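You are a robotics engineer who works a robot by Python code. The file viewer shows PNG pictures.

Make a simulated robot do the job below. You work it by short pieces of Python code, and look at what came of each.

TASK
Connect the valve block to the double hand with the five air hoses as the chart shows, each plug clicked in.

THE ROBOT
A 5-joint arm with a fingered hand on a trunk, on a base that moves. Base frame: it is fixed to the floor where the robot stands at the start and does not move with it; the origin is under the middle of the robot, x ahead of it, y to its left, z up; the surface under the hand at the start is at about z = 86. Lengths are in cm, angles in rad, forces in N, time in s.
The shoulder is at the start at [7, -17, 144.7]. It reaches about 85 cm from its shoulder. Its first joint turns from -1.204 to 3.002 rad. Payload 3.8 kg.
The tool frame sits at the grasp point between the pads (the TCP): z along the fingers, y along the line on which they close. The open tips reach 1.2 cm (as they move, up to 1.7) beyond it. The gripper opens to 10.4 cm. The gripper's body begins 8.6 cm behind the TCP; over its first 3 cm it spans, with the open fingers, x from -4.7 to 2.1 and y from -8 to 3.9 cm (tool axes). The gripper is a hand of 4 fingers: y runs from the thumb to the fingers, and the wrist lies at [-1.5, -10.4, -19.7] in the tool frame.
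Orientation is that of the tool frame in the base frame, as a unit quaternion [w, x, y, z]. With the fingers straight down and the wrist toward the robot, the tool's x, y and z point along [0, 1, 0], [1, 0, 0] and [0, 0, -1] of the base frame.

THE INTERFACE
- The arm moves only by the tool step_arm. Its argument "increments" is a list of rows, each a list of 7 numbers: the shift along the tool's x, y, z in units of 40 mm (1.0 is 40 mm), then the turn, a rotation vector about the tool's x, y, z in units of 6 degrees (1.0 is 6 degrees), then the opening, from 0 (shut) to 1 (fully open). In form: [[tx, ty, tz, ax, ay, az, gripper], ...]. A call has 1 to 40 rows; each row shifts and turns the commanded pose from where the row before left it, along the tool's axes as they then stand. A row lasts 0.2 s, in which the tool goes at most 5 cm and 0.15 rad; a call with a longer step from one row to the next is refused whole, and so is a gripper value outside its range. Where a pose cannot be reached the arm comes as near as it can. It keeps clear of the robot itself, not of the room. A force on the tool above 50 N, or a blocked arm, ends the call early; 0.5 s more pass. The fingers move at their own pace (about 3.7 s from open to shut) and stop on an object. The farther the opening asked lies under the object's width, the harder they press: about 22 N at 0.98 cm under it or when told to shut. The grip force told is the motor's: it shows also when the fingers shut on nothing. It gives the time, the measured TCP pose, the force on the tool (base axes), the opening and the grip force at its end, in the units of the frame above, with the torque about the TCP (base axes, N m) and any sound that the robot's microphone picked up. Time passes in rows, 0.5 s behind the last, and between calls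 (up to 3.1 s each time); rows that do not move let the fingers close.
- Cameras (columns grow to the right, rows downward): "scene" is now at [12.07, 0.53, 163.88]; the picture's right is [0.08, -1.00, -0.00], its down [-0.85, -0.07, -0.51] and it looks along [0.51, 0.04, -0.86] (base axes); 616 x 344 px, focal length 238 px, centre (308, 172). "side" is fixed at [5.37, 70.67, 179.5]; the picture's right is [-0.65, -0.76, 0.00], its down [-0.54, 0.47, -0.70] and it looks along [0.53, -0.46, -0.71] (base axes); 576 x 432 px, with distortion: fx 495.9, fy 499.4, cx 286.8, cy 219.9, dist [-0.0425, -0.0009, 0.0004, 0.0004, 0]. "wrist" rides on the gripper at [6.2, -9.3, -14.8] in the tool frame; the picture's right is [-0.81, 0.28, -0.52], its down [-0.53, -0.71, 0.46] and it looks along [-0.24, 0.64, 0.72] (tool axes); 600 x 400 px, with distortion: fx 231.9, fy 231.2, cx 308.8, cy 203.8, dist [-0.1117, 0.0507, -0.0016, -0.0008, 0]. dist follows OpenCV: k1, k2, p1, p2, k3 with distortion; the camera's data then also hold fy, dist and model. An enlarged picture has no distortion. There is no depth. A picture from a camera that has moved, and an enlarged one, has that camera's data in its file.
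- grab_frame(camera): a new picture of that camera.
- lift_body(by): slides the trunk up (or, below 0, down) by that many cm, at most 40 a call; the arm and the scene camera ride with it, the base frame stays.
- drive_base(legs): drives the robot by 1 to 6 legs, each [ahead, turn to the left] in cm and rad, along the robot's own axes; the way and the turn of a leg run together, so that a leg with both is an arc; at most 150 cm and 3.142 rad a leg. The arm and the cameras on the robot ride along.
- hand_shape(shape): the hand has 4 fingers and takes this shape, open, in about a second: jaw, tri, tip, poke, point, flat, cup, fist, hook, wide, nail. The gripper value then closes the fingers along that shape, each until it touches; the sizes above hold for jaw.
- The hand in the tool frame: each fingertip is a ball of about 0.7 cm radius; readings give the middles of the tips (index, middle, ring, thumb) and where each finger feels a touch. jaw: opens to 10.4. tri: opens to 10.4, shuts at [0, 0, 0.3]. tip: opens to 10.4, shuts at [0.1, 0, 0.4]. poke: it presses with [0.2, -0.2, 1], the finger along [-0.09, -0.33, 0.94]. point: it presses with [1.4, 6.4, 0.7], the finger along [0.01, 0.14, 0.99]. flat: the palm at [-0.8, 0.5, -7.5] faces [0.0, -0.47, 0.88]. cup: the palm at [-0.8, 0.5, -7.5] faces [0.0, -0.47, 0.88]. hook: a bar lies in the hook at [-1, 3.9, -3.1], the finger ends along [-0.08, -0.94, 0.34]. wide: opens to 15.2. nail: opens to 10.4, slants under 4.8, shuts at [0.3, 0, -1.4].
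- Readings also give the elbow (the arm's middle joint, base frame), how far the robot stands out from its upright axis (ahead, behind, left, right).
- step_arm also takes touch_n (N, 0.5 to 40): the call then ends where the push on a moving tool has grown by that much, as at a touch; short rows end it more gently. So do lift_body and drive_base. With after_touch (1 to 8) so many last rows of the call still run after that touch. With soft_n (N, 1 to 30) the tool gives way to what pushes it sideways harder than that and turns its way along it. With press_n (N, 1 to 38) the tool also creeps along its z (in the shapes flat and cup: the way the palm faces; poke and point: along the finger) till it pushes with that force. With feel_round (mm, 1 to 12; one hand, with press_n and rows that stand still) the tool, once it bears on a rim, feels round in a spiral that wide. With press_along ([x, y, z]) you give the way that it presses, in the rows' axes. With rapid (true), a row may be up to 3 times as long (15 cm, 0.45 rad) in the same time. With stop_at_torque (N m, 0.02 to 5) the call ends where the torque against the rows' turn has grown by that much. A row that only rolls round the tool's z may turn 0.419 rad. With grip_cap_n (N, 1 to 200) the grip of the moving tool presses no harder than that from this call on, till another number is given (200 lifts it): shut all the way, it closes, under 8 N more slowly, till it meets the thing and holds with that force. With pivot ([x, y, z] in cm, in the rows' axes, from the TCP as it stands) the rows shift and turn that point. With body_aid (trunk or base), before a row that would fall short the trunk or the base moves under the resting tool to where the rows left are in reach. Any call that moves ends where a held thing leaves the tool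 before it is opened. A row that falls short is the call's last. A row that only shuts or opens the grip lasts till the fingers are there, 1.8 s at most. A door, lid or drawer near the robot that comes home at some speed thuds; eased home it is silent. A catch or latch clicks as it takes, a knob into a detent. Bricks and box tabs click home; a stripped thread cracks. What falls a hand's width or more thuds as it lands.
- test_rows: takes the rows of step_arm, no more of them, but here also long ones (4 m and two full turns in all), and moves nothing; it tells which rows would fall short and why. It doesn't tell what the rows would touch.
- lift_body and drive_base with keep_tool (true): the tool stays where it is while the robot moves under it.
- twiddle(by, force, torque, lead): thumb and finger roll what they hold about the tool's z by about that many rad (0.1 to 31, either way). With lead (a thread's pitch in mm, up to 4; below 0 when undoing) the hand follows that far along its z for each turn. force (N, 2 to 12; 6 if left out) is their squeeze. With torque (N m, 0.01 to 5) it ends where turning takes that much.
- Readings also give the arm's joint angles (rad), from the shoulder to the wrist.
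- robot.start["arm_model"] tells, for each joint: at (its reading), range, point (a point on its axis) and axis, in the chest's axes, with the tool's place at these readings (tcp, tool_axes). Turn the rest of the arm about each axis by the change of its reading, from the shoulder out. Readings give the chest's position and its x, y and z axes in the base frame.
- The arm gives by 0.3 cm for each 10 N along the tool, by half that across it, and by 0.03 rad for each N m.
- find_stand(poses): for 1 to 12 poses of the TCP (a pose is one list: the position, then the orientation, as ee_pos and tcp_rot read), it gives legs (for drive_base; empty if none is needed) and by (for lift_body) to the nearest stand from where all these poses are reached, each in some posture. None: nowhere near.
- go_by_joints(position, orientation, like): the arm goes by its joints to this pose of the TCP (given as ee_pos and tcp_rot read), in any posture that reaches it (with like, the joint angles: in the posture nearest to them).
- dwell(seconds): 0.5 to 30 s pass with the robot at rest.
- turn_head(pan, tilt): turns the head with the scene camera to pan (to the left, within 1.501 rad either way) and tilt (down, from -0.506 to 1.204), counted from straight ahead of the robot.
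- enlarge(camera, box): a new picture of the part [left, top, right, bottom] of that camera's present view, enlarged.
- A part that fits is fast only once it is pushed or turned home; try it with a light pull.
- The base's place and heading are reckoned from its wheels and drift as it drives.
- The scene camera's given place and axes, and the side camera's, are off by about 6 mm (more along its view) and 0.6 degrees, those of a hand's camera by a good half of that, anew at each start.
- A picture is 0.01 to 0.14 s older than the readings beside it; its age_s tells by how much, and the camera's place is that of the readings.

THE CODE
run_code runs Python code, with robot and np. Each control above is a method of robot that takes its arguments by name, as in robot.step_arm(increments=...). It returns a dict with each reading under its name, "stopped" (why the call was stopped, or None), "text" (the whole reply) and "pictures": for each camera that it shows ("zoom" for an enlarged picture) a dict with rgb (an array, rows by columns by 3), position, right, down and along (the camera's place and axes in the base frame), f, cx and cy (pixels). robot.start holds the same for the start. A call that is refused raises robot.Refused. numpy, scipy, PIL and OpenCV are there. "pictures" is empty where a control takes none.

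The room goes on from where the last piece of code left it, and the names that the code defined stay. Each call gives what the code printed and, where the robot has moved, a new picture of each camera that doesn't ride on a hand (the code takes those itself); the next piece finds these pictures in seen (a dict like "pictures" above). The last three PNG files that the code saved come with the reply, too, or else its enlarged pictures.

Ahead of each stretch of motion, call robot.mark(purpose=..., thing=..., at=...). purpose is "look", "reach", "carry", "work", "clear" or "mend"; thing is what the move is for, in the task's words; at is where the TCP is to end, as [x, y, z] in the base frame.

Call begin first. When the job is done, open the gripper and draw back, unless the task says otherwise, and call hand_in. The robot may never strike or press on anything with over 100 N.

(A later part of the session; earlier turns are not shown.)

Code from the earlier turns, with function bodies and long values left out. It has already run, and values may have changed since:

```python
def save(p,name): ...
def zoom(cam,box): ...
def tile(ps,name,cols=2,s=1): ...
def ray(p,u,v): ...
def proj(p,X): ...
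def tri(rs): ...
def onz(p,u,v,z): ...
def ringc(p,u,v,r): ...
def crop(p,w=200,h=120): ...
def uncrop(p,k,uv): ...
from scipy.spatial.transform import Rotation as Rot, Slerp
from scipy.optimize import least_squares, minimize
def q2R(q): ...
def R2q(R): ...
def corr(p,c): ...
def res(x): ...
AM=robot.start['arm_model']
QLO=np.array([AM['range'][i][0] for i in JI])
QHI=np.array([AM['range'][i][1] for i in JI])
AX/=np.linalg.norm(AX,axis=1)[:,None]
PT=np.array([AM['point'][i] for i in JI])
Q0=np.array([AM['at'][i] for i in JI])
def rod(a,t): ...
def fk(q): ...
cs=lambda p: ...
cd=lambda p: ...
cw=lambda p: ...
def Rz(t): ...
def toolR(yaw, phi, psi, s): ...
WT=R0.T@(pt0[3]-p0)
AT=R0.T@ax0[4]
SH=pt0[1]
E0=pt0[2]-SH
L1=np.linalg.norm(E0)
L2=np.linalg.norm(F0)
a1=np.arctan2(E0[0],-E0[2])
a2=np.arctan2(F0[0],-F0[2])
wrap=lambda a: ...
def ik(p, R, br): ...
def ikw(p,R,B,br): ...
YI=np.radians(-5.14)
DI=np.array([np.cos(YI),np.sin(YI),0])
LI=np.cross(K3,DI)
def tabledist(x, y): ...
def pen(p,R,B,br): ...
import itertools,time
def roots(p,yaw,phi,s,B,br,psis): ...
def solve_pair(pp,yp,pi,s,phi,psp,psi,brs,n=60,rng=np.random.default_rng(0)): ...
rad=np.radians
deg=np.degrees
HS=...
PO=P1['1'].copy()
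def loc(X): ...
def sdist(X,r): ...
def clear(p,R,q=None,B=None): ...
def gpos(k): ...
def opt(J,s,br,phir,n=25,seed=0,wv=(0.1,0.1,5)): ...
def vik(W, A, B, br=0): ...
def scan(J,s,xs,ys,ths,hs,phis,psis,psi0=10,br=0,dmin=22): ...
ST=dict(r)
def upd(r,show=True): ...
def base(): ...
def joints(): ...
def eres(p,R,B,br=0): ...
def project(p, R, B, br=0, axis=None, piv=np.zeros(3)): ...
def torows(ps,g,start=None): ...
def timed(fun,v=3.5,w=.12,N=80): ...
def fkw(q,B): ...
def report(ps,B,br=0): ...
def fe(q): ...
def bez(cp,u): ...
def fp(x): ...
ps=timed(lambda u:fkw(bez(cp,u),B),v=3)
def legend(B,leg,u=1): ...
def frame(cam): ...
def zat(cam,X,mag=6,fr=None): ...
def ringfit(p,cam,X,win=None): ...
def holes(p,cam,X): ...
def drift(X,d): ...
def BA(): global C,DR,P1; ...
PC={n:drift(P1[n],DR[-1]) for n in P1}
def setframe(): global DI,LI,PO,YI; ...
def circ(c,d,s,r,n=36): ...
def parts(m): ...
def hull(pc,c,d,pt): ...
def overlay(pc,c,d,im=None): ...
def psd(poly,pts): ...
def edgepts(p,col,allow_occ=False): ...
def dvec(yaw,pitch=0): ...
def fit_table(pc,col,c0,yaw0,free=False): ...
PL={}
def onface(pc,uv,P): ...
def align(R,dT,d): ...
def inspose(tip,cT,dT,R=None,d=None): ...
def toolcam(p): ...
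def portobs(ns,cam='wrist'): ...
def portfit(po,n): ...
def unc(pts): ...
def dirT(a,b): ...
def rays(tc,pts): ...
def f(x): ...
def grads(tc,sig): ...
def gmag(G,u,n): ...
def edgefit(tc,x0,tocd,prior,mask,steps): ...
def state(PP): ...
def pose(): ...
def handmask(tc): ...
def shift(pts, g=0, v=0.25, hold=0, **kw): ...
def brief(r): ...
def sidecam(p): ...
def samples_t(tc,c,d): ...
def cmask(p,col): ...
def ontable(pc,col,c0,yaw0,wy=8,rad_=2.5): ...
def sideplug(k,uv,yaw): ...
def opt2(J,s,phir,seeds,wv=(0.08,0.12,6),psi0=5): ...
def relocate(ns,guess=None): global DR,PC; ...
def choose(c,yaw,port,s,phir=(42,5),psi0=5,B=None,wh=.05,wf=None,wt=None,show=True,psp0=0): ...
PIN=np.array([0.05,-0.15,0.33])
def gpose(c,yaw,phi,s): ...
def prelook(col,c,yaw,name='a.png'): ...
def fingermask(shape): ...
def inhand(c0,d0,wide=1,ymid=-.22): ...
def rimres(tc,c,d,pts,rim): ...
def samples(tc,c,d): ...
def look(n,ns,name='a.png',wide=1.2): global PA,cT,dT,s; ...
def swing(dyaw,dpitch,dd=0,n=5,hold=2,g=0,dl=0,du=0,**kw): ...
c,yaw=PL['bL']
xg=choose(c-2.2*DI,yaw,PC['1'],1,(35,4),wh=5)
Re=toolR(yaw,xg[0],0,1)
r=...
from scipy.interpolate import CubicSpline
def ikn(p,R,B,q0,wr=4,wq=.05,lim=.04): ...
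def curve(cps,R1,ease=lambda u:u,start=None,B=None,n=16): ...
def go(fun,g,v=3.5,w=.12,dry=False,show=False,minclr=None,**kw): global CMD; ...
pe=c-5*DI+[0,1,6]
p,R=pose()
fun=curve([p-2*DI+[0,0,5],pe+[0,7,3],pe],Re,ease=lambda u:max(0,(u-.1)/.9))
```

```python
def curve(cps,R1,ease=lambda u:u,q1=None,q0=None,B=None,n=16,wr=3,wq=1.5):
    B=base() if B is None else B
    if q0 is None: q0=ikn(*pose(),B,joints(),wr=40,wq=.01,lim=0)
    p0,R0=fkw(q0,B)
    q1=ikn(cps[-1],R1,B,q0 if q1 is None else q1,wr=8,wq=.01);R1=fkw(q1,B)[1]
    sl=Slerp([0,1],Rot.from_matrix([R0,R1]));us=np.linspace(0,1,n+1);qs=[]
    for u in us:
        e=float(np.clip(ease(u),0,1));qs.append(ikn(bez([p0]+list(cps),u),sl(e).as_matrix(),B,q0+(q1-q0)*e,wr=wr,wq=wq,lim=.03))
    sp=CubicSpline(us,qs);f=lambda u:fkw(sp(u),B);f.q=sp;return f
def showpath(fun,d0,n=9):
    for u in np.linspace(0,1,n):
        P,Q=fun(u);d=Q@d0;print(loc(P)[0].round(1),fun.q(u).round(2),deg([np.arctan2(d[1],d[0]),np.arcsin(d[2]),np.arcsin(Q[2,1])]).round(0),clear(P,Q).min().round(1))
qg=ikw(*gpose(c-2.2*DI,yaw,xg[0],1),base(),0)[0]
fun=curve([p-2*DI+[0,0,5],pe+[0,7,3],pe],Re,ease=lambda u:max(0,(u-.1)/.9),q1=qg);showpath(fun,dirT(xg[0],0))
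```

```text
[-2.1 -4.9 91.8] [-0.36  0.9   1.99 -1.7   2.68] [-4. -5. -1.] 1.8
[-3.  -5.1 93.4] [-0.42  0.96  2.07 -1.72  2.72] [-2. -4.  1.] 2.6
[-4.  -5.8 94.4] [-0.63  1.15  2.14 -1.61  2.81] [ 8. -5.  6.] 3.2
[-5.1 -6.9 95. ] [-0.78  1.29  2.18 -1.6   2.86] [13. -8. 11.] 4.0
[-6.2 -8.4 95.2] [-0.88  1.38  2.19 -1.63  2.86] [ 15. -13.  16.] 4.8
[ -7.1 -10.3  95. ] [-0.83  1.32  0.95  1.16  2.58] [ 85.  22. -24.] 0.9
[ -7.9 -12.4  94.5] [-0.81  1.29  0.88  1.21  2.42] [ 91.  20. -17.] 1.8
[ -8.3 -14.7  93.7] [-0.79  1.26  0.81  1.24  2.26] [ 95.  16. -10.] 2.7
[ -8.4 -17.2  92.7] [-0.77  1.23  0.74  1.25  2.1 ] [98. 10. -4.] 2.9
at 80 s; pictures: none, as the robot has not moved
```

```python
def rodv(a,t):
    K=np.array([[0,-a[2],a[1]],[a[2],0,-a[0]],[-a[1],a[0],0]]);return np.eye(3)+np.sin(t)[:,None,None]*K+(1-np.cos(t))[:,None,None]*(K@K)
def fkv(Q,B):
    R=np.tile(Rz(B[2]),(len(Q),1,1));t=np.tile([B[0],B[1],B[3]],(len(Q),1)).astype(float)
    for i in range(5):
        Ri=rodv(AX[i],Q[:,i]-Q0[i]);t=t+np.einsum('nij,nj->ni',R,PT[i]-Ri@PT[i]);R=R@Ri
    return R@np.array(AM['tcp'])+t,R@np.array(AM['tool_axes']).T
from scipy.special import comb
def qnow(): return ikn(*pose(),base(),joints(),wr=40,wq=.01,lim=0)
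def jcurve(cps,R1,q1=None,ease=lambda u:u,deg_=6,zmin=None,clr=2.,wo=6,ws=1.,B=None,q0=None,tipT=None):
    B=base() if B is None else B;q0=qnow() if q0 is None else q0;p0,R0=fkw(q0,B)
    if q1 is None:
        o=ikw(cps[-1],R1,B,0);q1=q0 if o is None else o[0]
    q1=ikn(cps[-1],R1,B,q1,wr=8,wq=.01);R1=fkw(q1,B)[1]
    us=np.linspace(0,1,25);ref=np.array([bez([p0]+list(cps),u) for u in us]);es=np.clip([ease(u) for u in us],0,1)
    Rr=Slerp([0,1],Rot.from_matrix([R0,R1]))(es).as_matrix()
    M=np.array([[comb(deg_,k)*u**k*(1-u)**(deg_-k) for k in range(deg_+1)] for u in us]);wp=(.35+3*np.exp(-(np.minimum(us,1-us)/.14)**2))[:,None]
    H=HS if tipT is None else np.r_[HS,[np.r_[tipT,.3]]]
    cl=lambda P,R:sdist((P[:,None]+np.einsum('nij,kj->nki',R,H[:,:3])).reshape(-1,3),np.tile(H[:,3],len(P))).reshape(len(P),-1).min(1)
    c0,c1=cl(*fkv(np.array([q0,q1]),B));need=np.minimum(clr,np.minimum(c0+us*10,c1+(1-us)*10))
    def f(x):
        cp=np.r_[[q0],x.reshape(-1,5),[q1]];Q=M@cp;P,R=fkv(Q,B)
        return np.r_[((P-ref)*wp).ravel(),(Rot.from_matrix(R@Rr.transpose(0,2,1)).as_rotvec()*wo*np.sqrt(wp)).ravel(),np.diff(Q,2,axis=0).ravel()*25*ws,np.maximum(0,QLO+.05-Q).ravel()*100,np.maximum(0,Q-QHI+.05).ravel()*100,np.maximum(0,Q[:,1]-1.42)*30,np.maximum(0,need-cl(P,R))*6,np.maximum(0,ref[:,2]-.7-P[:,2])*3]
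    x=least_squares(f,np.array([q0+(q1-q0)*np.clip(ease(k/deg_),0,1) for k in range(1,deg_)]).ravel(),max_nfev=40).x
    cp=np.r_[[q0],x.reshape(-1,5),[q1]];fun=lambda u:fkw(bez(cp,u),B);fun.q=lambda u:bez(cp,u);return fun
t=time.time();fun=jcurve([p-3*DI+[0,0,6],pe-3*DI+[0,9,3],pe],Re,ease=lambda u:max(0,(u-.1)/.9),q1=qg);showpath(fun,dirT(xg[0],0),13);print(time.time()-t)
```

```text
[-2.1 -4.9 91.8] [-0.36  0.9   1.99 -1.7   2.68] [-4. -5. -1.] 1.8
[-3.3 -5.2 93. ] [-0.45  0.97  2.07 -1.7   2.77] [-3. -3. -0.] 3.0
[-5.1 -5.5 94.8] [-0.54  1.05  2.17 -1.75  2.82] [-1. -3.  3.] 4.7
[-4.5 -1.7 95.6] [-0.62  1.14  2.23 -1.58  2.87] [10. -0. -1.] 3.6
[-3.7  5.8 95. ] [-0.68  1.22  2.21 -1.15  2.93] [ 28.   5. -13.] 1.8
[-4.8 12.5 94.4] [-0.72  1.27  2.08 -0.55  2.95] [ 46.  13. -27.] 3.3
[-7.1 13.  94.3] [-0.77  1.3   1.84  0.09  2.93] [ 61.  23. -34.] 2.3
[-8.6  6.8 94.5] [-0.8   1.31  1.52  0.66  2.84] [ 73.  29. -34.] 1.9
[-9.5 -2.3 94.7] [-0.83  1.29  1.2   1.05  2.69] [ 82.  31. -29.] 2.2
[-10.2 -10.1  94.6] [-0.83  1.27  0.95  1.25  2.52] [ 88.  27. -22.] 3.0
[-10.  -14.4  93.9] [-0.82  1.25  0.81  1.29  2.35] [ 92.  20. -15.] 3.5
[ -8.9 -15.4  93.3] [-0.78  1.24  0.78  1.26  2.21] [96. 15. -8.] 3.2
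[ -8.3 -17.3  92.6] [-0.77  1.23  0.74  1.24  2.1 ] [98. 10. -3.] 2.9
0.9753360748291016
at 80 s; pictures: none, as the robot has not moved
```

```python
tile([sideplug('gL',(205,385),112),sideplug('rL',(251,355),100)],'a.png',2,1)
def evalcarry(c,yaw,n,s,x,B):
    phi=x[0];d0=dirT(phi if s>0 else np.pi-phi,0)
    q0=ikw(c+[0,0,.4],toolR(yaw,phi,x[1],s),B,0)[0];pa=PC[n]-4.2*DI+[0,0,.4];Ra=toolR(YI,phi,x[2],s)
    cps=[c+[0,0,7],pa-6*DI+[0,0,4],pa];fun=jcurve(cps,Ra,B=B,q0=q0,tipT=PIN+2.8*d0)
    us=np.linspace(0,1,25);ref=np.array([bez([c]+cps,u) for u in np.linspace(0,1,60)]);ps=[fun(u) for u in us]
    return max(np.linalg.norm(ref-P,axis=1).min() for P,Q in ps),max(abs(deg(np.arcsin((Q@d0)[2]))) for P,Q in ps),max(abs(deg(np.arcsin(Q[2,1]))) for P,Q in ps)
JOBS={'bL':'1','gL':'4','rL':'3','wL':'5'}
for dt in (0,-.12,-.24,-.36):
    print('dt',dt)
    for k,n in JOBS.items():
        B=legend(base(),[0,dt]);B[3]=141;cc=PL[k][0]-2.2*DI*(k=='bL')-4*DI*(k=='wL');yy=PL[k][1]+rad(10)*(k=='wL')
        x=choose(cc,yy,PC[n],1,(35,4),B=B,wh=.02,show=False);B[3]+=x[3]
        try: print('  ',k,'h %.1f'%B[3],deg(x[[0,1,2,6]]).round(),np.round(evalcarry(cc,yy,n,1,x,B),1))
        except Exception as e: print('  ',k,'none')
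```

```text
g [50.436 52.802 86.7  ] yaw 110.3 cost 1.35 n 103
r [49.781 41.202 86.7  ] yaw 99.5 cost 1.83 n 94
dt 0
   bL h 133.8 [36. -0. 10. 13.] [ 8.9 25.6 37.5]
   gL h 146.9 [17. -2. -3. -3.] [ 1.5 10.  15.4]
   rL h 143.4 [29. -1.  5.  5.] [ 2.1 11.7 30.2]
   wL h 141.4 [34. -1. -1. -2.] [ 6.6 19.1 18.8]
dt -0.12
   bL h 127.2 [48. -5. 21. 27.] [11.1 20.3 34.5]
   gL h 145.2 [11. -2. -0.  1.] [ 0.7  4.6 11.6]
   rL h 143.6 [23. -2.  7.  9.] [ 1.6  9.3 22.2]
   wL h 140.3 [23. -4. -4. -2.] [ 1.5 14.4 12.3]
dt -0.24
   bL h 147.2 [-19.  -4.  20.  19.] [ 1.1  8.1 19. ]
   gL h 142.5 [ 4. -3.  4.  6.] [0.3 2.1 6.9]
   rL h 143.6 [15. -3. 10. 12.] [ 1.   6.1 13.7]
   wL h 138.1 [ 8. -5. -2.  1.] [0.3 3.3 8.8]
dt -0.36
   bL h 143.3 [-23.  -3.  27.  25.] [ 1.2 11.8 26.1]
   gL h 132.5 [36. -1. 11. 17.] [ 4.  18.4 15.6]
   rL h 134.5 [34.  0. 17. 22.] [ 1.4 16.3 19.5]
   wL h 129.2 [35. -0.  3.  9.] [ 7.7 15.5  6. ]
at 80 s; pictures: a.png
```

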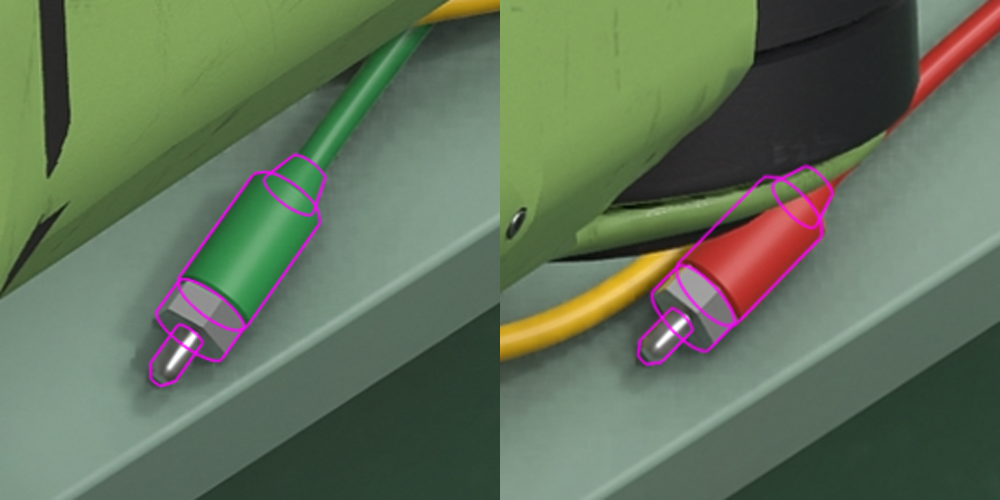

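```python
robot.mark(purpose='clear',thing='yellow air hose, plug in valve port 2',at=(pose()[0]+[0,0,11]).round(1).tolist())
r=upd(robot.lift_body(by=11),False);brief(r)
tile([frame('wrist')],'a.png',1,2);tile([zoom('side',[80,230,340,425])],'b.png',1,2)
```

```text
clock: 82.1 ; ee_pos: [76.86, 54.96, 102.92] ; force: [-0.3, 0.3, -0.8] ; wrist_torque: [0.02, 0.02, 0.0] ; finger_gap: 2.78 ; gripper_force: 0.1 ; fingertips: [[-0.04, 2.1, 0.38], [-0.74, -0.46, -4.74], [-2.56, -0.66, -5.62], [-0.01, -2.27, 0.31]]
at 82 s; pictures: scene, side, a.png, b.png
```

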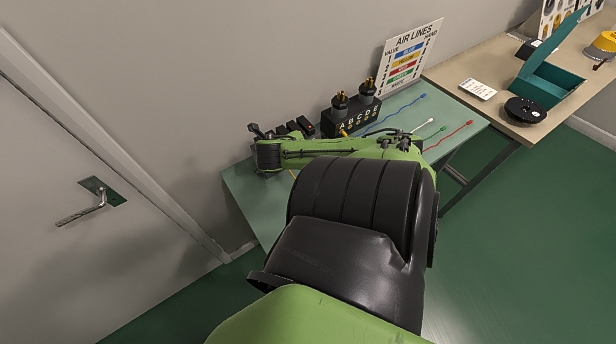

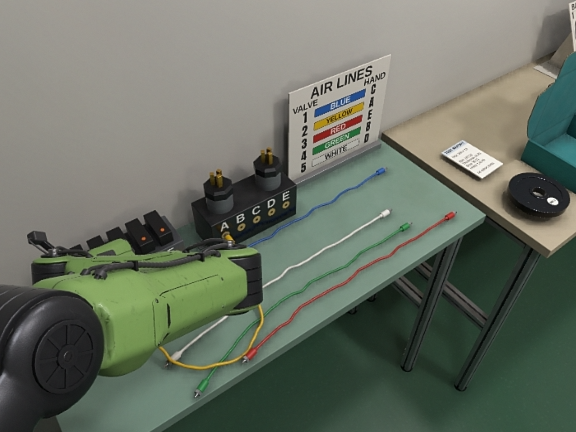

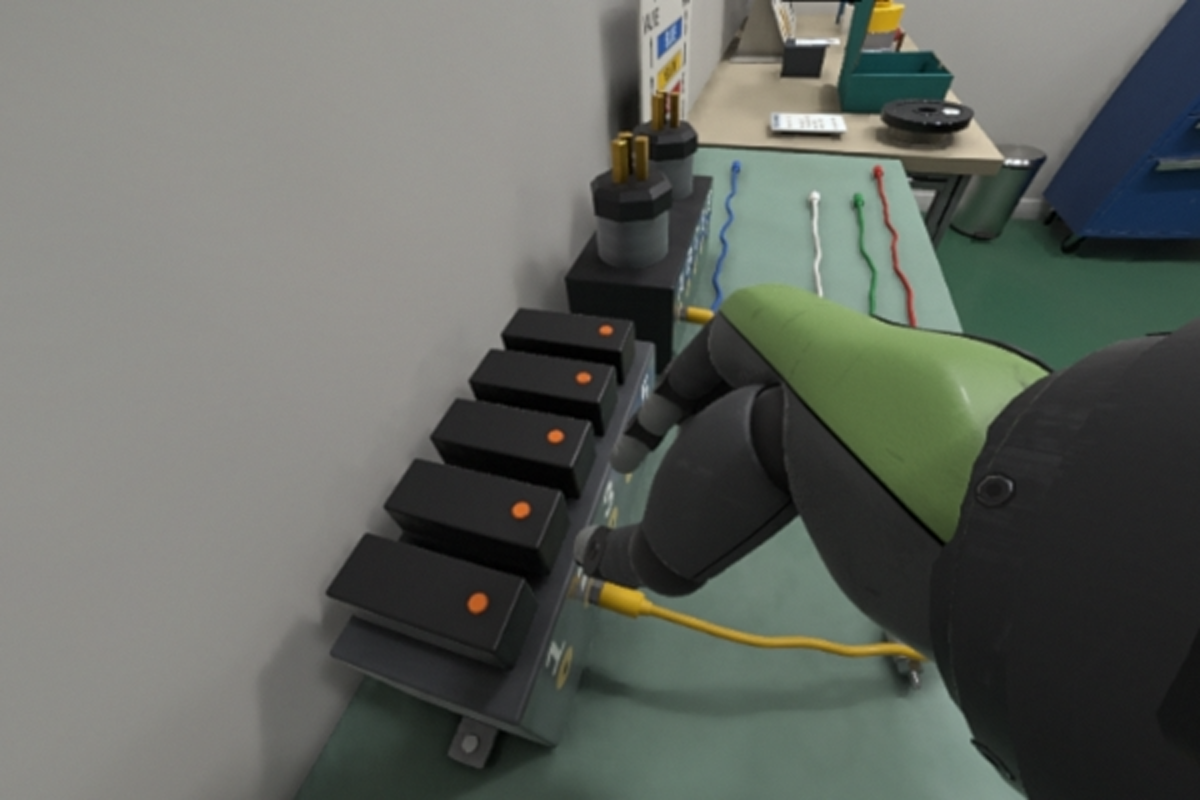

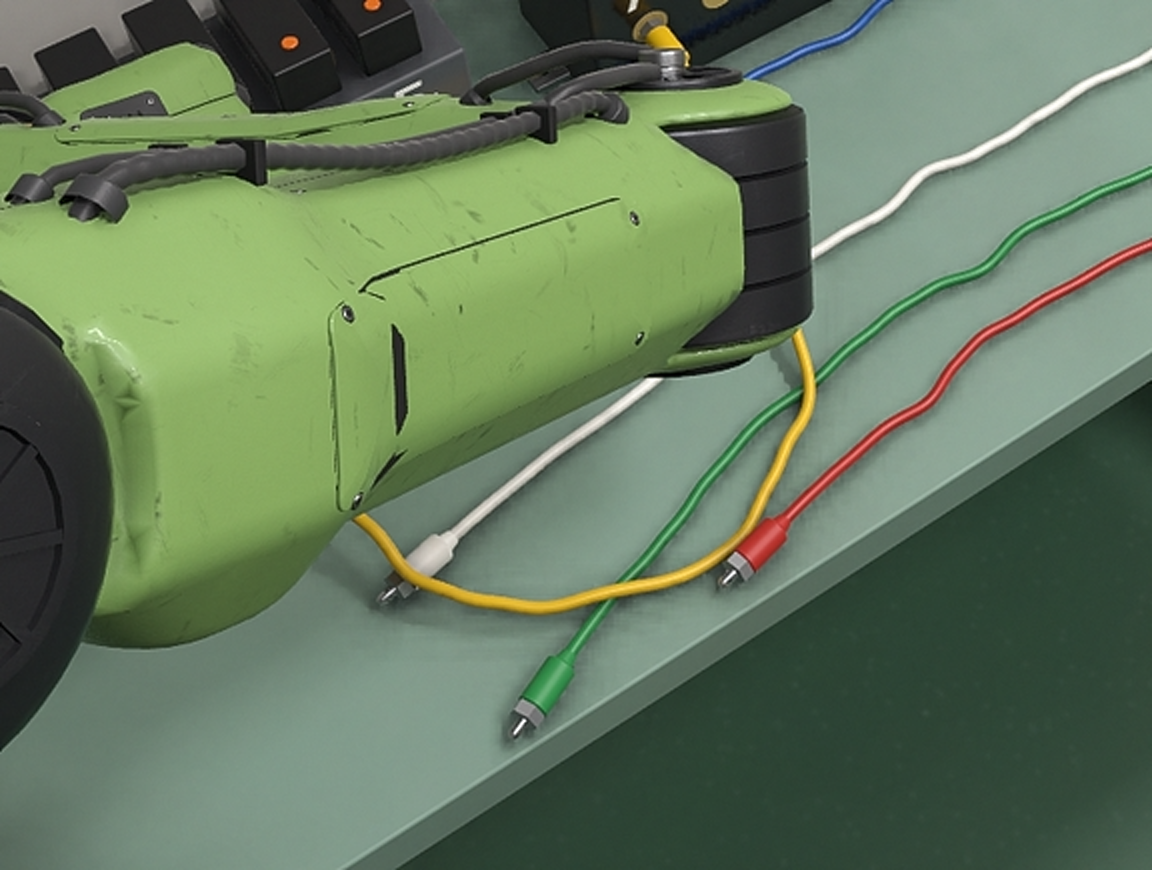

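```python
tile([sideplug('wL',(177,355),98),sideplug('gL',(203,385),110),sideplug('rL',(251,354),100)],'c.png',3,1)
c,yaw=PL['bL'];phi=rad(36);Bl=base();Bl[3]=133.8
pg,Rg=project(c-2.2*DI,toolR(yaw,phi,0,1),Bl,axis=dvec(yaw),piv=PIN);print(deg(np.arcsin(Rg[2,1])))
qh=ikn(pg-1.3*DI+[0,0,2.5],Rg,Bl,ikw(pg,Rg,Bl,0)[0],wr=8);pe,Re=fkw(qh,base());p,R=pose()
fun=jcurve([p-8*DI+[0,0,-3],pe-5*DI+[0,6,0],pe],Re,q1=qh,clr=3);showpath(fun,dirT(phi,0),11)
robot.mark(purpose='reach',thing='blue air hose, left plug',at=pg.round(1).tolist())
```

```text
w [59.363 53.717 86.7  ] yaw 99.1 cost 1.59 n 90
g [50.435 52.802 86.7  ] yaw 110.4 cost 1.44 n 103
r [49.787 41.166 86.7  ] yaw 99.0 cost 1.34 n 87
2.3530486396143733
[ -2.2  -4.9 102.8] [-0.36  0.9   1.99 -1.69  2.69] [-4. -0. -1.] 4.5
[ -4.7  -5.4 101.9] [-0.55  1.    2.06 -1.57  2.75] [ 4. -1. -0.] 5.7
[ -5.7  -5.7 101.5] [-0.7   1.11  2.09 -1.44  2.83] [11. -2. -0.] 6.1
[ -4.8  -2.4 100.7] [-0.81  1.25  2.06 -1.12  2.92] [24. -0. -7.] 4.2
[-5.   2.1 99.1] [-0.9   1.38  1.95 -0.63  2.95] [ 42.   2. -19.] 3.1
[-6.4  2.8 98.4] [-0.95  1.43  1.73 -0.08  2.89] [ 58.   6. -29.] 3.0
[-7.2 -2.  98.8] [-0.95  1.4   1.45  0.41  2.72] [ 70.  11. -30.] 3.0
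[-8.  -9.4 99.2] [-0.92  1.3   1.16  0.75  2.48] [ 79.  14. -23.] 3.5
[ -9.  -15.1  98.7] [-0.85  1.21  0.94  0.92  2.25] [ 85.  12. -13.] 4.6
[ -8.1 -17.   98.6] [-0.78  1.17  0.85  0.97  2.09] [89.  9. -5.] 4.0
[ -6.6 -18.5  98.9] [-0.75  1.17  0.8   0.97  1.97] [92.  4.  0.] 3.2
at 82 s; pictures: c.png
```

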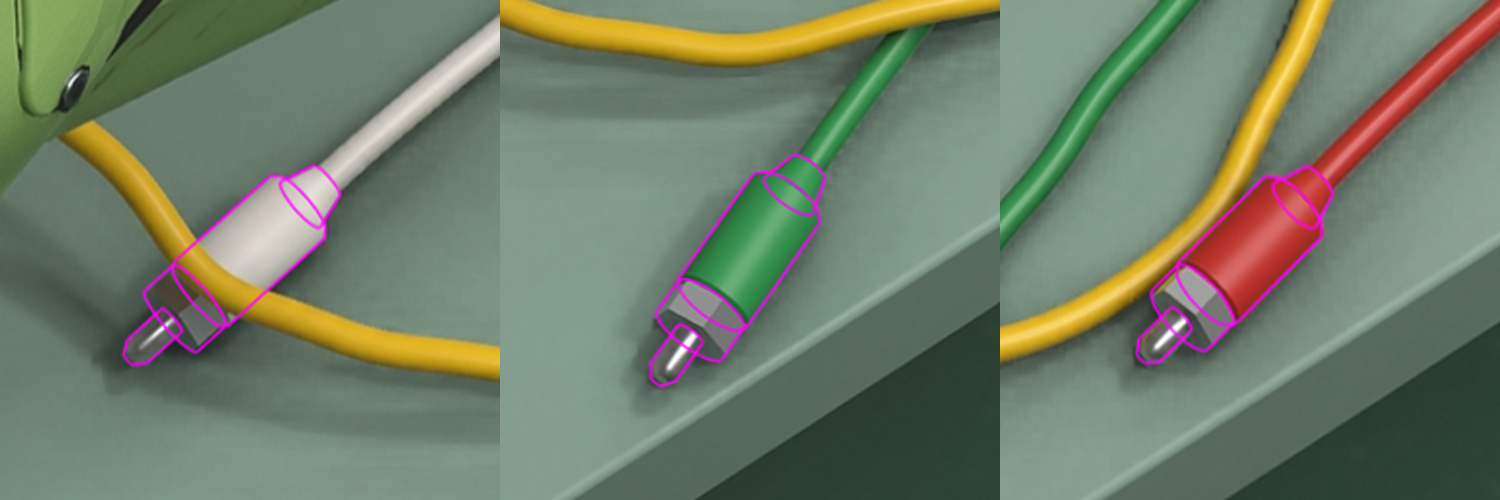

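```python
W=lambda a,b,z:np.r_[(PO+a*DI+b*LI)[:2],z]
fun=jcurve([W(-9,2,99),W(-12,-2,96),pe],Re,q1=qh,clr=3,wo=3,ws=1.5);showpath(fun,dirT(phi,0),11)
r=go(fun,lambda u:np.interp(u,[0,.5,.95],[.27,.27,.65]),v=2.5,w=.13,minclr=2.3)
tile([frame('wrist')],'a.png',1,2);tile([zat('side',pe,5),zat('scene',pe,5)],'b.png',2,1.5)
```

```text
[ -2.2  -4.9 102.8] [-0.36  0.9   1.99 -1.69  2.69] [-4. -0. -1.] 4.5
[ -4.2  -3.3 101.7] [-0.56  1.    2.08 -1.47  2.78] [ 7.  1. -4.] 5.0
[ -5.5  -2.1 100.6] [-0.73  1.13  2.09 -1.23  2.86] [18.  1. -7.] 5.2
[-5.7 -0.  99.4] [-0.85  1.26  2.04 -0.93  2.93] [ 30.   1. -13.] 4.7
[-6.1  1.7 98.2] [-0.92  1.37  1.93 -0.57  2.94] [ 43.   1. -20.] 3.8
[-6.8  1.7 97.4] [-0.97  1.42  1.77 -0.19  2.89] [ 55.   3. -27.] 3.1
[-7.7 -0.9 97.2] [-0.99  1.42  1.58  0.16  2.76] [ 66.   6. -29.] 3.0
[-8.5 -5.2 97.3] [-0.98  1.36  1.38  0.46  2.58] [ 75.   9. -27.] 3.5
[-8.9 -9.9 97.6] [-0.93  1.29  1.18  0.68  2.37] [ 82.  10. -20.] 4.0
[ -8.  -14.   98.1] [-0.84  1.22  1.    0.84  2.17] [ 88.   9. -10.] 3.7
[ -6.6 -18.5  98.9] [-0.75  1.17  0.8   0.97  1.97] [92.  4.  0.] 3.2
rows 20 qmin [-0.989  0.917  0.798 -1.65   1.969] qmax [-0.399  1.43   2.09   0.97   2.943] dq 0.22 hand clr 2.95 arm clr 12.5 e 0.003
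would fall short: row 12, 13, 14, 15, 16, 17, 18, 19, 20 (row 12: the arm can't take that pose from this posture; short by 2.4 cm and 0.122 rad; no clear posture reaches the last pose from here; it does with the base -20.0 cm ahead and 0.0 to the left and the trunk moved by -15.0; it does with the tool turned by [-0.192, 0.14, 0.122] rad about the base axes; with body_aid the robot looks for a place from which the rows are in reach)
fingertips at the last pose, as now bent (base frame): [[73.3, 42.2, 98.7], [70.9, 38.3, 102.1], [70.7, 36.4, 101.7], [69.0, 42.0, 98.8]]
Traceback (most recent call last):
  File "code63", line 4, in <module>
    r=go(fun,lambda u:np.interp(u,[0,.5,.95],[.27,.27,.65]),v=2.5,w=.13,minclr=2.3)
  File "code57", line 18, in go
    if 'every row' not in t or dry or (minclr is not None and cl<minclr): print(t);raise RuntimeError('not run')
                                                                                   ^^^^^^^^^^^^^^^^^^^^^^^^^^^^^
RuntimeError: not run
at 82 s; pictures: scene, side
```

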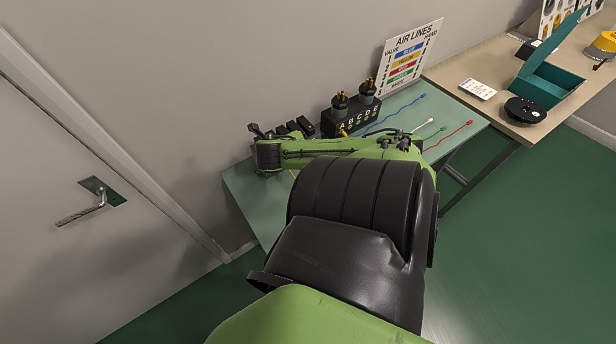

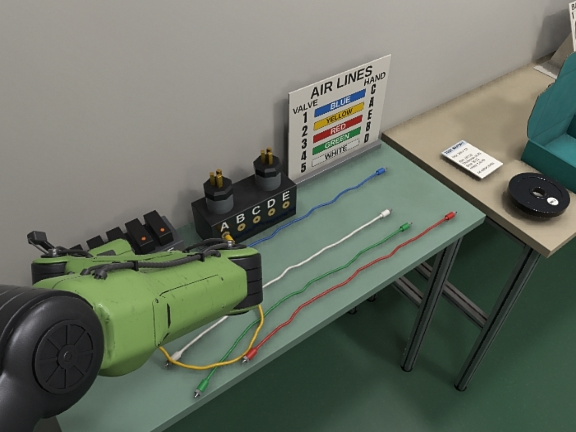

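```python
ft=np.array(ST['fingertips'])
print((pe+ft@Re.T).round(1).tolist())
P,Q=fun(0);print((P+ft@Q.T).round(1).tolist(),fun.q(0),joints());print(robot.test_rows(increments=[[0,0,0,0,0,0,.27]])['text'])
for ax in range(3):
    row=[0]*6+[.27];row[ax]=50;t=robot.test_rows(increments=[row]);print(t['text'].split('\n')[-1],(P+200*Q[:,ax]+ft[0]@Q.T).round(1))
print([k for k in t])
ps=timed(fun,1.3,.07);print(len(ps));print(robot.test_rows(increments=torows(ps,.27,start=fun(0)))['text'])
print(robot.find_stand(poses=[list(map(float,pe))+R2q(Re)])['text'])
```

```text
[[73.3, 42.0, 98.5], [70.8, 38.1, 102.0], [70.7, 36.2, 101.5], [68.9, 41.9, 98.6]]
[[76.7, 52.8, 102.4], [73.4, 55.6, 106.2], [71.4, 55.9, 105.9], [77.0, 57.2, 102.6]] [-0.364  0.902  1.994 -1.692  2.686] [-0.36   0.902  1.998 -1.698  2.684]
every row is in reach
fingertips at the last pose, as now bent (base frame): [[76.8, 53.0, 102.6], [73.4, 55.7, 106.3], [71.5, 56.1, 106.0], [77.1, 57.3, 102.7]]
Traceback (most recent call last):
  File "code64", line 6, in <module>
    row=[0]*6+[.27];row[ax]=50;t=robot.test_rows(increments=[row]);print(t['text'].split('\n')[-1],(P+200*Q[:,ax]+ft[0]@Q.T).round(1))
                                 ~~~~~~~~~~~~~~~^^^^^^^^^^^^^^^^^^
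Refused: 50 is not a number from -37.5 to 37.5
at 82 s; pictures: scene, side
```

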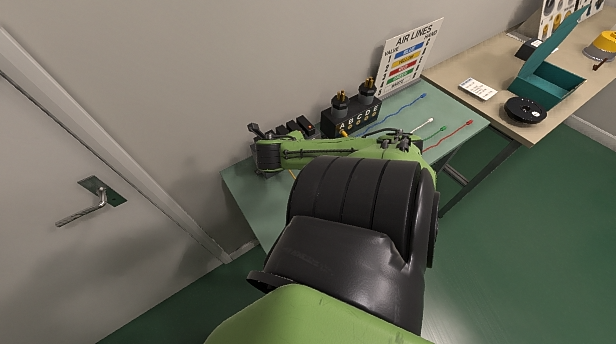

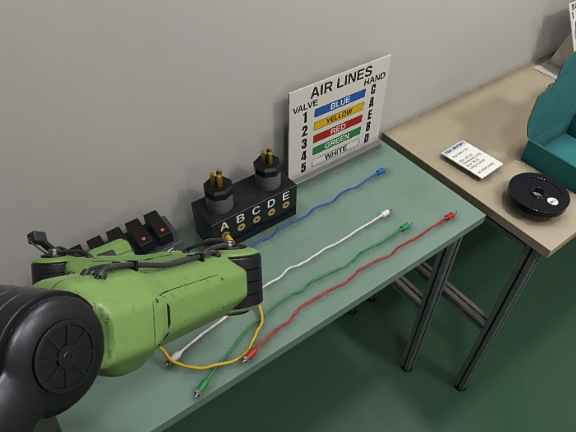

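```python
ps=timed(fun,1.3,.07);print(len(ps));t=robot.test_rows(increments=torows(ps,.27,start=fun(0)));print(t['text']);print([k for k in t])
for u in (.4,.5,.6,.7,.8,1):
    P,Q=fun(u);print(u,fun.q(u),robot.find_stand(poses=[list(map(float,P))+R2q(Q)])['text'].replace('\n',' '))
print(ST['chest axes'],ST['elbow'],fk(joints())[2][2]@Rz(base()[2]).T+base()[[0,1,3]])
```

```text
36
every row is in reach
fingertips at the last pose, as now bent (base frame): [[73.4, 42.2, 98.7], [71.0, 38.3, 102.1], [70.7, 36.4, 101.7], [69.1, 42.0, 98.7]]
['stopped', 'text', 'every row is in reach', 'fingertips at the last pose, as now bent (base frame)', 'pictures']
0.4 [-0.922  1.37   1.927 -0.572  2.94 ] legs: [] by: 0.0
0.5 [-0.967  1.424  1.77  -0.194  2.886] legs: [] by: 0.0
0.6 [-0.986  1.418  1.582  0.161  2.761] legs: [] by: 0.0
0.7 [-0.976  1.363  1.381  0.457  2.58 ] legs: [] by: 0.0
0.8 [-0.929  1.286  1.184  0.682  2.372] legs: [[0.0, 0.983], [-27.04, 0.0], [0.0, -0.983]] by: -10.0
1 [-0.748  1.174  0.798  0.969  1.968] legs: [[0.0, 0.785], [-10.61, 0.0], [0.0, -1.047]] by: -10.0
[[0.8762, 0.4819, 0.0001], [-0.4819, 0.8762, 0.0004], [0.0001, -0.0003, 1.0]] [43.99, 46.84, 122.37] [ 44.312  46.796 122.511]
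at 82 s; pictures: scene, side
```

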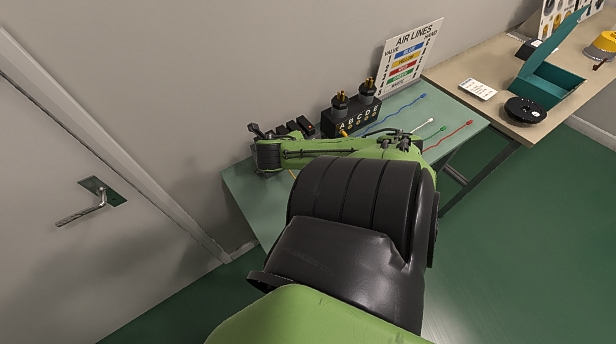

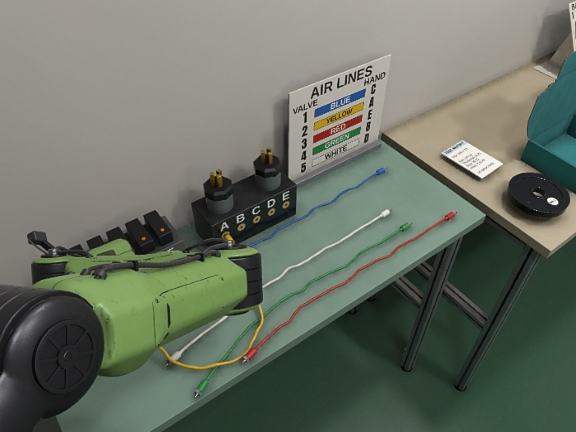

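```python
def midq2(c,yaw,pi,phi,B,s=1):
    m=0
    for u in (0,.2,.4,.6,.8,1):
        P=bez([c,c+[0,0,7],pi-7*DI+[0,0,3],pi-2*DI],u);R=toolR(yaw+(YI-yaw)*u,phi,0,s)
        w=Rz(B[2]).T@(P+R@WT-[B[0],B[1],B[3]])-SH;cc=np.clip((w@w-L1*L1-L2*L2)/(2*L1*L2),-1,1);q4=np.arccos(cc)+a1-a2
        m=max(m,w[1]/(E0[2]-L2*np.cos(a2+q4)))
    return m
J=[(PL[k][0]+[0,0,.3]-2.2*DI*(k=='bL'),PL[k][1],PC[n]-2*DI) for k,n in JOBS.items()]
def opt3(J,phir,seeds,wv=(0.06,0.12,6),psi0=5,s=1):
    out=[];n=7
    def f(x,show=False):
        r=[]
        for i,(pp,yp,pi) in enumerate(J):
            phi,psp,psi,ps2,dh,df,dt=x[4+n*i:4+n+n*i];B=x[:4]+[df*np.cos(x[2]),df*np.sin(x[2]),dt,dh];qs=[]
            for p,R in [(pp,toolR(yp,phi,psp,s)),(pi-1.2*DI,toolR(YI,phi,psi,s)),(pi,toolR(YI-s*rad(9),phi,ps2,s))]:
                o=pen(p,R,B,0)
                if o is None: r+=[60,10];qs.append(np.zeros(5));continue
                r+=[o[1]*100,max(0,.17-o[2])*30+max(0,.6-o[0][2])*20+(o[0][4]<-1)*10];qs.append(o[0])
            m=midq2(pp,yp,pi,phi,B)
            r+=[max(0,m-.88)*60,(phi-rad(phir[0]))/rad(phir[1]),psp/rad(1.2),(psi-rad(psi0))/rad(14),(ps2-rad(psi0))/rad(14),dh*wv[0],df*wv[1],dt*wv[2],max(0,25-tabledist(*B[:2])),max(0,B[3]-147.5),max(0,34-np.hypot(B[0]-55.5,B[1]-75))]
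            if show: print('   ',np.round(deg([phi,psp,psi,ps2]),0),np.round([dh,df,dt],2),np.round(qs[0],2),np.round(qs[2],2),round(m,2))
        return np.array(r)
    for B0 in seeds:
        so=least_squares(f,np.r_[B0,np.tile([rad(phir[0]),0,.1,.1,0,0,0],len(J))],x_scale=[10,10,.3,10]+[.2,.1,.2,.2,10,10,.3]*len(J),max_nfev=25)
        out.append((so.cost,so.x))
    out.sort(key=lambda a:a[0])
    for c,x in out[:4]: print(round(c,1),x[:4]);f(x,True)
    return out
print(base(),list(JOBS),[round(midq2(*j,rad(30),base()),2) for j in J])
oL=opt3(J,(30,7),[base(),[20,70,.5,143],[17,55,.8,140],[5,65,.75,140],[22,75,.3,143],[10,45,1,138]])
```

```text
[ 21.26   83.84    0.503 143.24 ] ['bL', 'gL', 'rL', 'wL'] [np.float64(0.9), np.float64(0.9), np.float64(0.9), np.float64(0.92)]
0.5 [ 20.537  77.805   0.693 146.548]
    [28. -0.  7.  6.] [-1.99  1.29  0.06] [-0.65  0.86  0.62  0.73  1.74] [-0.28  0.65  1.63 -1.66  2.83] 0.88
    [30. -0.  2.  0.] [ 0.14 -1.89  0.01] [-0.98  0.69  1.29  0.55  1.28] [-0.34  0.74  1.41 -1.41  2.83] 0.75
    [30.  0.  9.  8.] [ 1.07  1.53 -0.05] [-0.86  0.66  0.71  0.97  1.35] [-0.34  0.69  1.5  -1.38  2.83] 0.72
    [30. -0.  1. -1.] [ 0.79 -0.93 -0.03] [-0.83  0.74  1.26  0.4   1.45] [-0.37  0.77  1.34 -1.31  2.82] 0.77
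0.5 [ 20.186  77.475   0.691 146.281]
    [28. -0.  7.  6.] [-1.73  1.59  0.06] [-0.65  0.86  0.62  0.72  1.74] [-0.27  0.65  1.63 -1.65  2.83] 0.88
    [31. -0.  3.  1.] [ 0.22 -1.78  0.01] [-0.98  0.7   1.3   0.54  1.29] [-0.33  0.74  1.41 -1.41  2.83] 0.75
    [30.  0.  9.  8.] [ 1.33  1.87 -0.04] [-0.86  0.66  0.72  0.97  1.35] [-0.34  0.69  1.5  -1.38  2.83] 0.72
    [31. -0.  2. -0.] [ 0.43 -1.01 -0.03] [-0.83  0.76  1.28  0.39  1.47] [-0.36  0.77  1.36 -1.33  2.82] 0.78
0.5 [ 19.87   77.129   0.694 145.953]
    [28. -0.  7.  6.] [-1.41  1.6   0.06] [-0.65  0.86  0.63  0.72  1.75] [-0.26  0.65  1.63 -1.65  2.83] 0.88
    [31. -0.  3.  1.] [ 0.44 -1.62  0.01] [-0.98  0.71  1.31  0.53  1.29] [-0.32  0.74  1.41 -1.42  2.83] 0.75
    [30.  0. 10.  9.] [ 1.66  1.62 -0.05] [-0.86  0.66  0.74  0.95  1.36] [-0.32  0.68  1.5  -1.37  2.83] 0.72
    [31. -0.  2. -0.] [ 1.17 -0.66 -0.02] [-0.82  0.75  1.27  0.39  1.46] [-0.36  0.77  1.35 -1.32  2.82] 0.77
0.8 [ 18.166  75.397   0.685 145.615]
    [29. -0.  8.  7.] [-1.17  2.52  0.08] [-0.64  0.87  0.65  0.7   1.76] [-0.24  0.64  1.61 -1.64  2.84] 0.88
    [31. -0.  3.  3.] [-0.23 -1.26 -0.  ] [-0.98  0.75  1.4   0.45  1.32] [-0.26  0.73  1.42 -1.44  2.78] 0.77
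    [31.  0. 12. 12.] [ 2.03  0.63 -0.06] [-0.87  0.7   0.89  0.82  1.39] [-0.22  0.64  1.44 -1.35  2.78] 0.71
    [31. -0.  2.  0.] [ 0.79  0.05 -0.01] [-0.82  0.77  1.31  0.36  1.49] [-0.33  0.77  1.36 -1.34  2.82] 0.78
at 82 s; pictures: none, as the robot has not moved
```

```python
def choose(c,yaw,port,s,phir=(42,5),psi0=5,B=None,wh=.05,wf=None,wt=None,show=True,psp0=0):
    B0=base() if B is None else B
    def Bx(x): return legend(B0+[0,0,0,x[3]],[x[4] if wf else 0,x[5] if wt else 0])
    def f(x,sh=False):
        B=Bx(x);r=[]
        for i,(p,R) in enumerate([(c+[0,0,.3],toolR(yaw,x[0],x[1],s)),(port-3*DI,toolR(YI,x[0],x[2],s)),(port-1.5*DI,toolR(YI-s*rad(9),x[0],x[6],s)),(c+[0,0,4],toolR(yaw,x[0],x[1],s)),(port-5*DI+[0,0,1],toolR(YI,x[0],x[2],s))]):
            o=pen(p,R,B,0)
            if o is None: r+=[100,30];continue
            r+=[o[1]*300*(i<3),max(0,(.13 if i<3 else .06)-o[2])*50+max(0,.5-o[0][2])*20+(o[0][4]<-2)*10]
            if sh and i in(0,2): print('   ',o[0],round(o[1],4),end='')
        m=midq2(c,yaw,port-2*DI,x[0],B,s)
        if sh: print('  mid %.2f'%m)
        return np.array(r+[max(0,m-.9)*60,(x[0]-rad(phir[0]))/rad(phir[1]),(x[1]-rad(psp0))/rad(1.2),(x[2]-rad(psi0))/rad(16),(x[6]-rad(psi0))/rad(16),x[3]*wh,x[4]*(wf or 1),x[5]*(wt or 1),max(0,B[3]-148.3)*10])
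    so=min((least_squares(f,[rad(phir[0]),0,.1,h,0,t,.1],x_scale=[.1,.1,.1,5,5,.1,.1],max_nfev=60) for h,t in ((0,0),(-7,0),(3,0),(0,.2))),key=lambda s:s.cost);x=so.x
    if show: print('cost %.1f'%so.cost,'phi,psp,psi,psi2',deg(x[[0,1,2,6]]).round(1),'dh,df,dt',x[3:6]);f(x,True)
    return x
def tgt(k): return PL[k][0]-2.2*DI*(k=='bL'),PL[k][1],PC[JOBS[k]]
for k in JOBS: print(k,end=' ');x=choose(*tgt(k),1,(30,7),wf=.05,wt=2)
x=choose(*tgt('bL'),1,(30,7),wf=.05,wt=2,show=False);Bn=legend(base()+[0,0,0,x[3]],x[4:6]);print(Bn)
for k in JOBS: print(k,end=' ');choose(*tgt(k),1,(30,7),B=Bn);choose(*tgt(k),1,(30,7),B=Bn,wf=.1,wt=4)
```

```text
bL cost 2.1 phi,psp,psi,psi2 [19.  -0.3 -0.8 -4.6] dh,df,dt [ 0.12  18.315  0.035]
    [-0.759  0.866  0.527  0.889  1.513] 0.0002    [-0.599  0.723  1.887 -1.719  2.737] 0.0  mid 0.91
gL cost 0.4 phi,psp,psi,psi2 [30.4 -0.1 -1.2 -0.5] dh,df,dt [  1.815 -12.222   0.222]
    [-0.921  0.824  1.239  0.552  1.43 ] 0.0001    [-0.086  0.767  1.118 -1.329  2.664] 0.0  mid 0.85
rL cost 0.0 phi,psp,psi,psi2 [29.9 -0.   3.9  4.3] dh,df,dt [ 1.13  -4.155  0.088]
    [-0.876  0.796  0.77   0.953  1.45 ] 0.0    [-0.184  0.726  1.416 -1.416  2.668] 0.0  mid 0.87
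wL cost 0.2 phi,psp,psi,psi2 [31.7 -0.1 -1.  -3.2] dh,df,dt [0.552 2.274 0.025]
    [-0.908  0.876  1.238  0.561  1.497] 0.0    [-0.435  0.861  1.434 -1.29   2.778] 0.0  mid 0.89
[ 37.148  92.949   0.538 143.36 ]
bL cost 260.6 phi,psp,psi,psi2 [30.6  0.1  7.7 -0.5] dh,df,dt [-5.624  0.     0.   ]
    [-0.764  0.917  0.389  1.191  1.689] 0.0008    [-0.796  0.888  2.113 -1.71   3.066] -0.0069  mid 1.00
cost 410.9 phi,psp,psi,psi2 [35.4  0.   8.2  3.7] dh,df,dt [-7.236 -3.06   0.02 ]
    [-0.739  0.936  0.367  1.252  1.771] -0.0003    [-0.805  0.956  2.145 -1.686 -3.087] 0.0201  mid 1.03
gL cost 16.0 phi,psp,psi,psi2 [ 16.7  -3.6  -7.4 -12.9] dh,df,dt [ 4.984 -0.     0.   ]
    [-0.995  0.548  0.782  0.996  0.854] 0.0018    [-0.629  0.778  1.452 -1.39   2.704] 0.0  mid 0.79
cost 155.6 phi,psp,psi,psi2 [36.5 -0.  13.2 39.8] dh,df,dt [  4.816 -18.828   0.336]
    [-0.904  0.52   0.747  1.055  1.3  ] 0.0    [-1.022  0.953  1.328 -0.341 -2.372] -0.0  mid 0.70
rL cost 9126.8 phi,psp,psi,psi2 [23.7  0.4  5.   5. ] dh,df,dt [-1.449  0.     0.   ]
    [-1.089  1.207  1.857 -1.158 -2.857] 0.2475  mid 0.91
cost 413.6 phi,psp,psi,psi2 [55.3  0.  37.7 19.4] dh,df,dt [ -2.98  -33.344   0.33 ]
    [-0.626  0.65   0.191  1.563  1.765] -0.008    [-0.437  0.838  1.541 -1.346 -2.823] -0.0695  mid 0.75
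wL cost 23.8 phi,psp,psi,psi2 [ 21.1   4.3  -3.4 -11.1] dh,df,dt [5.198 0.    0.   ]
    [-0.997  0.687  1.013  0.666  1.223] -0.0042    [-0.706  0.824  1.36  -1.196  2.818] 0.0  mid 0.79
cost 162.1 phi,psp,psi,psi2 [50.1 -0.1 29.4 16.5] dh,df,dt [  1.476 -33.827   0.315]
    [-0.635  0.722  0.828  0.871  1.771] -0.0    [-0.493  0.866  1.284 -1.058 -2.872] 0.0002  mid 0.73
at 82 s; pictures: none, as the robot has not moved
```

```python
t=time.time();J=[(PL[k][0]+[0,0,.3]-2.2*DI*(k=='bL'),PL[k][1],PC[n]-2.5*DI) for k,n in JOBS.items()]
res_=[]
hs=np.arange(136,148.6,1.);B0=base()
for df in np.arange(-24,1,2):
    for dt in np.arange(0,.55,.03):
        Bq=legend(B0,[df,dt]);G=np.array([[*Bq[:3],h] for h in hs]);tot=[];inf=[]
        for pp,yp,pi in J:
            b=(1e3,None)
            for phi in np.arange(16,42,2):
                def ee(p,y,ps): R=toolR(y,rad(phi),rad(ps),1);return vik(p+R@WT,R@AT,G)
                e0,e1=ee(pp,yp,-2),ee(pp,yp,2);psp=-2+4*e0/(e0-e1);e0,e1=ee(pi,YI,0),ee(pi,YI,12);psi=12*e0/(e0-e1)
                cst=np.nan_to_num((psp/1.5)**2+((psi-5)/12)**2+((phi-30)/7)**2,nan=1e3);i=cst.argmin()
                if cst[i]<min(b[0],8):
                    o=pen(pi,toolR(YI,rad(phi),rad(psi[i]),1),G[i],0)
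                    if o is None: continue
                    m=midq2(pp,yp,pi,rad(phi),G[i]);cc=cst[i]+(max(0,m-.9)*60)**2+(max(0,.17-o[2])*30)**2+100*(o[0][4]<0)
                    if cc<b[0]: b=(cc,[int(hs[i]),int(phi),round(float(psp[i]),1),round(psi[i]),round(float(m),2)])
            tot.append(b[0]);inf.append(b[1])
        res_.append((df,round(dt,2),tot,inf))
for key in (lambda r:sum(r[2]),lambda r:r[2][0]+abs(r[0])*.05,lambda r:sum(r[2][1:])):
    for r_ in sorted(res_,key=key)[:5]: print(r_[0],r_[1],np.round(r_[2],1),r_[3])
    print()
print(time.time()-t)
```

```text
-4 0.18 [41.7  0.5  1.3  0.7] [[142, 16, -1.0, -3, 1.0], [145, 32, 0.3, -2, 0.84], [147, 26, 1.3, -1, 0.82], [147, 30, -0.3, -5, 0.82]]
0 0.12 [43.8  0.9  0.3  0.9] [[142, 16, -0.4, -2, 1.0], [145, 30, -1.0, -3, 0.84], [145, 28, 0.4, 0, 0.85], [147, 28, -0.3, -6, 0.83]]
-2 0.15 [42.8  0.7  3.4  0.7] [[142, 16, -0.7, -3, 1.0], [146, 28, -0.2, -4, 0.83], [148, 22, 2.0, -3, 0.81], [146, 32, 0.1, -3, 0.83]]
-4 0.15 [56.9  0.4  0.2  0.7] [[141, 16, -0.9, -2, 1.02], [145, 30, 0.1, -3, 0.85], [146, 28, -0.0, 1, 0.83], [146, 30, -0.3, -5, 0.85]]
0 0.09 [57.   2.2  0.2  0.5] [[141, 18, -1.0, 0, 1.02], [147, 22, -0.4, -6, 0.83], [143, 32, 0.3, 3, 0.89], [145, 32, -0.5, -2, 0.86]]

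0 0.24 [   9.4    1.3 1000.    26.5] [[145, 16, -1.2, -9, 0.93], [148, 28, 0.3, -8, 0.79], None, [148, 32, 2.8, -3, 0.78]]
-2 0.27 [  13.6    2.3 1000.    47.8] [[144, 18, -0.5, -10, 0.95], [148, 30, -0.4, -6, 0.78], None, [148, 34, 2.0, 0, 0.78]]
-4 0.3 [  14.1    3.2 1000.    37.6] [[144, 18, -0.5, -11, 0.95], [148, 30, 2.1, -8, 0.78], None, [148, 34, 3.3, -3, 0.78]]
0 0.21 [  17.1    2.1 1000.     4.9] [[144, 16, -0.1, -7, 0.96], [148, 26, 1.0, -9, 0.8], None, [148, 30, 2.4, -6, 0.8]]
-2 0.24 [  17.5    1.1 1000.     6.4] [[144, 16, -0.3, -8, 0.96], [148, 28, 0.2, -7, 0.79], None, [148, 30, 3.4, -8, 0.8]]

-10 0.18 [98.7  0.3  0.   0.8] [[138, 18, -1.0, 0, 1.06], [144, 32, -0.1, 0, 0.87], [146, 30, -0.2, 4, 0.83], [144, 32, -0.3, -5, 0.89]]
-8 0.18 [85.2  0.4  0.1  0.8] [[139, 20, -1.0, -1, 1.05], [145, 30, 0.2, -2, 0.86], [146, 30, -0.5, 3, 0.83], [145, 32, -0.5, -4, 0.87]]
-14 0.24 [109.9   0.4   0.    0.9] [[137, 22, -1.1, 0, 1.07], [145, 30, 0.5, -1, 0.86], [147, 30, -0.0, 5, 0.81], [144, 32, 0.3, -5, 0.89]]
-18 0.3 [98.3  0.4  0.   0.9] [[137, 16, -1.1, -1, 1.06], [145, 32, 0.5, 0, 0.85], [148, 30, 0.0, 6, 0.79], [144, 34, -0.1, -4, 0.88]]
-6 0.12 [108.4   0.3   0.2   0.8] [[138, 20, -0.5, 1, 1.07], [144, 30, -0.4, -1, 0.88], [145, 30, -0.6, 4, 0.85], [144, 30, 0.1, -6, 0.9]]

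15.415570974349976
at 82 s; pictures: none, as the robot has not moved
```

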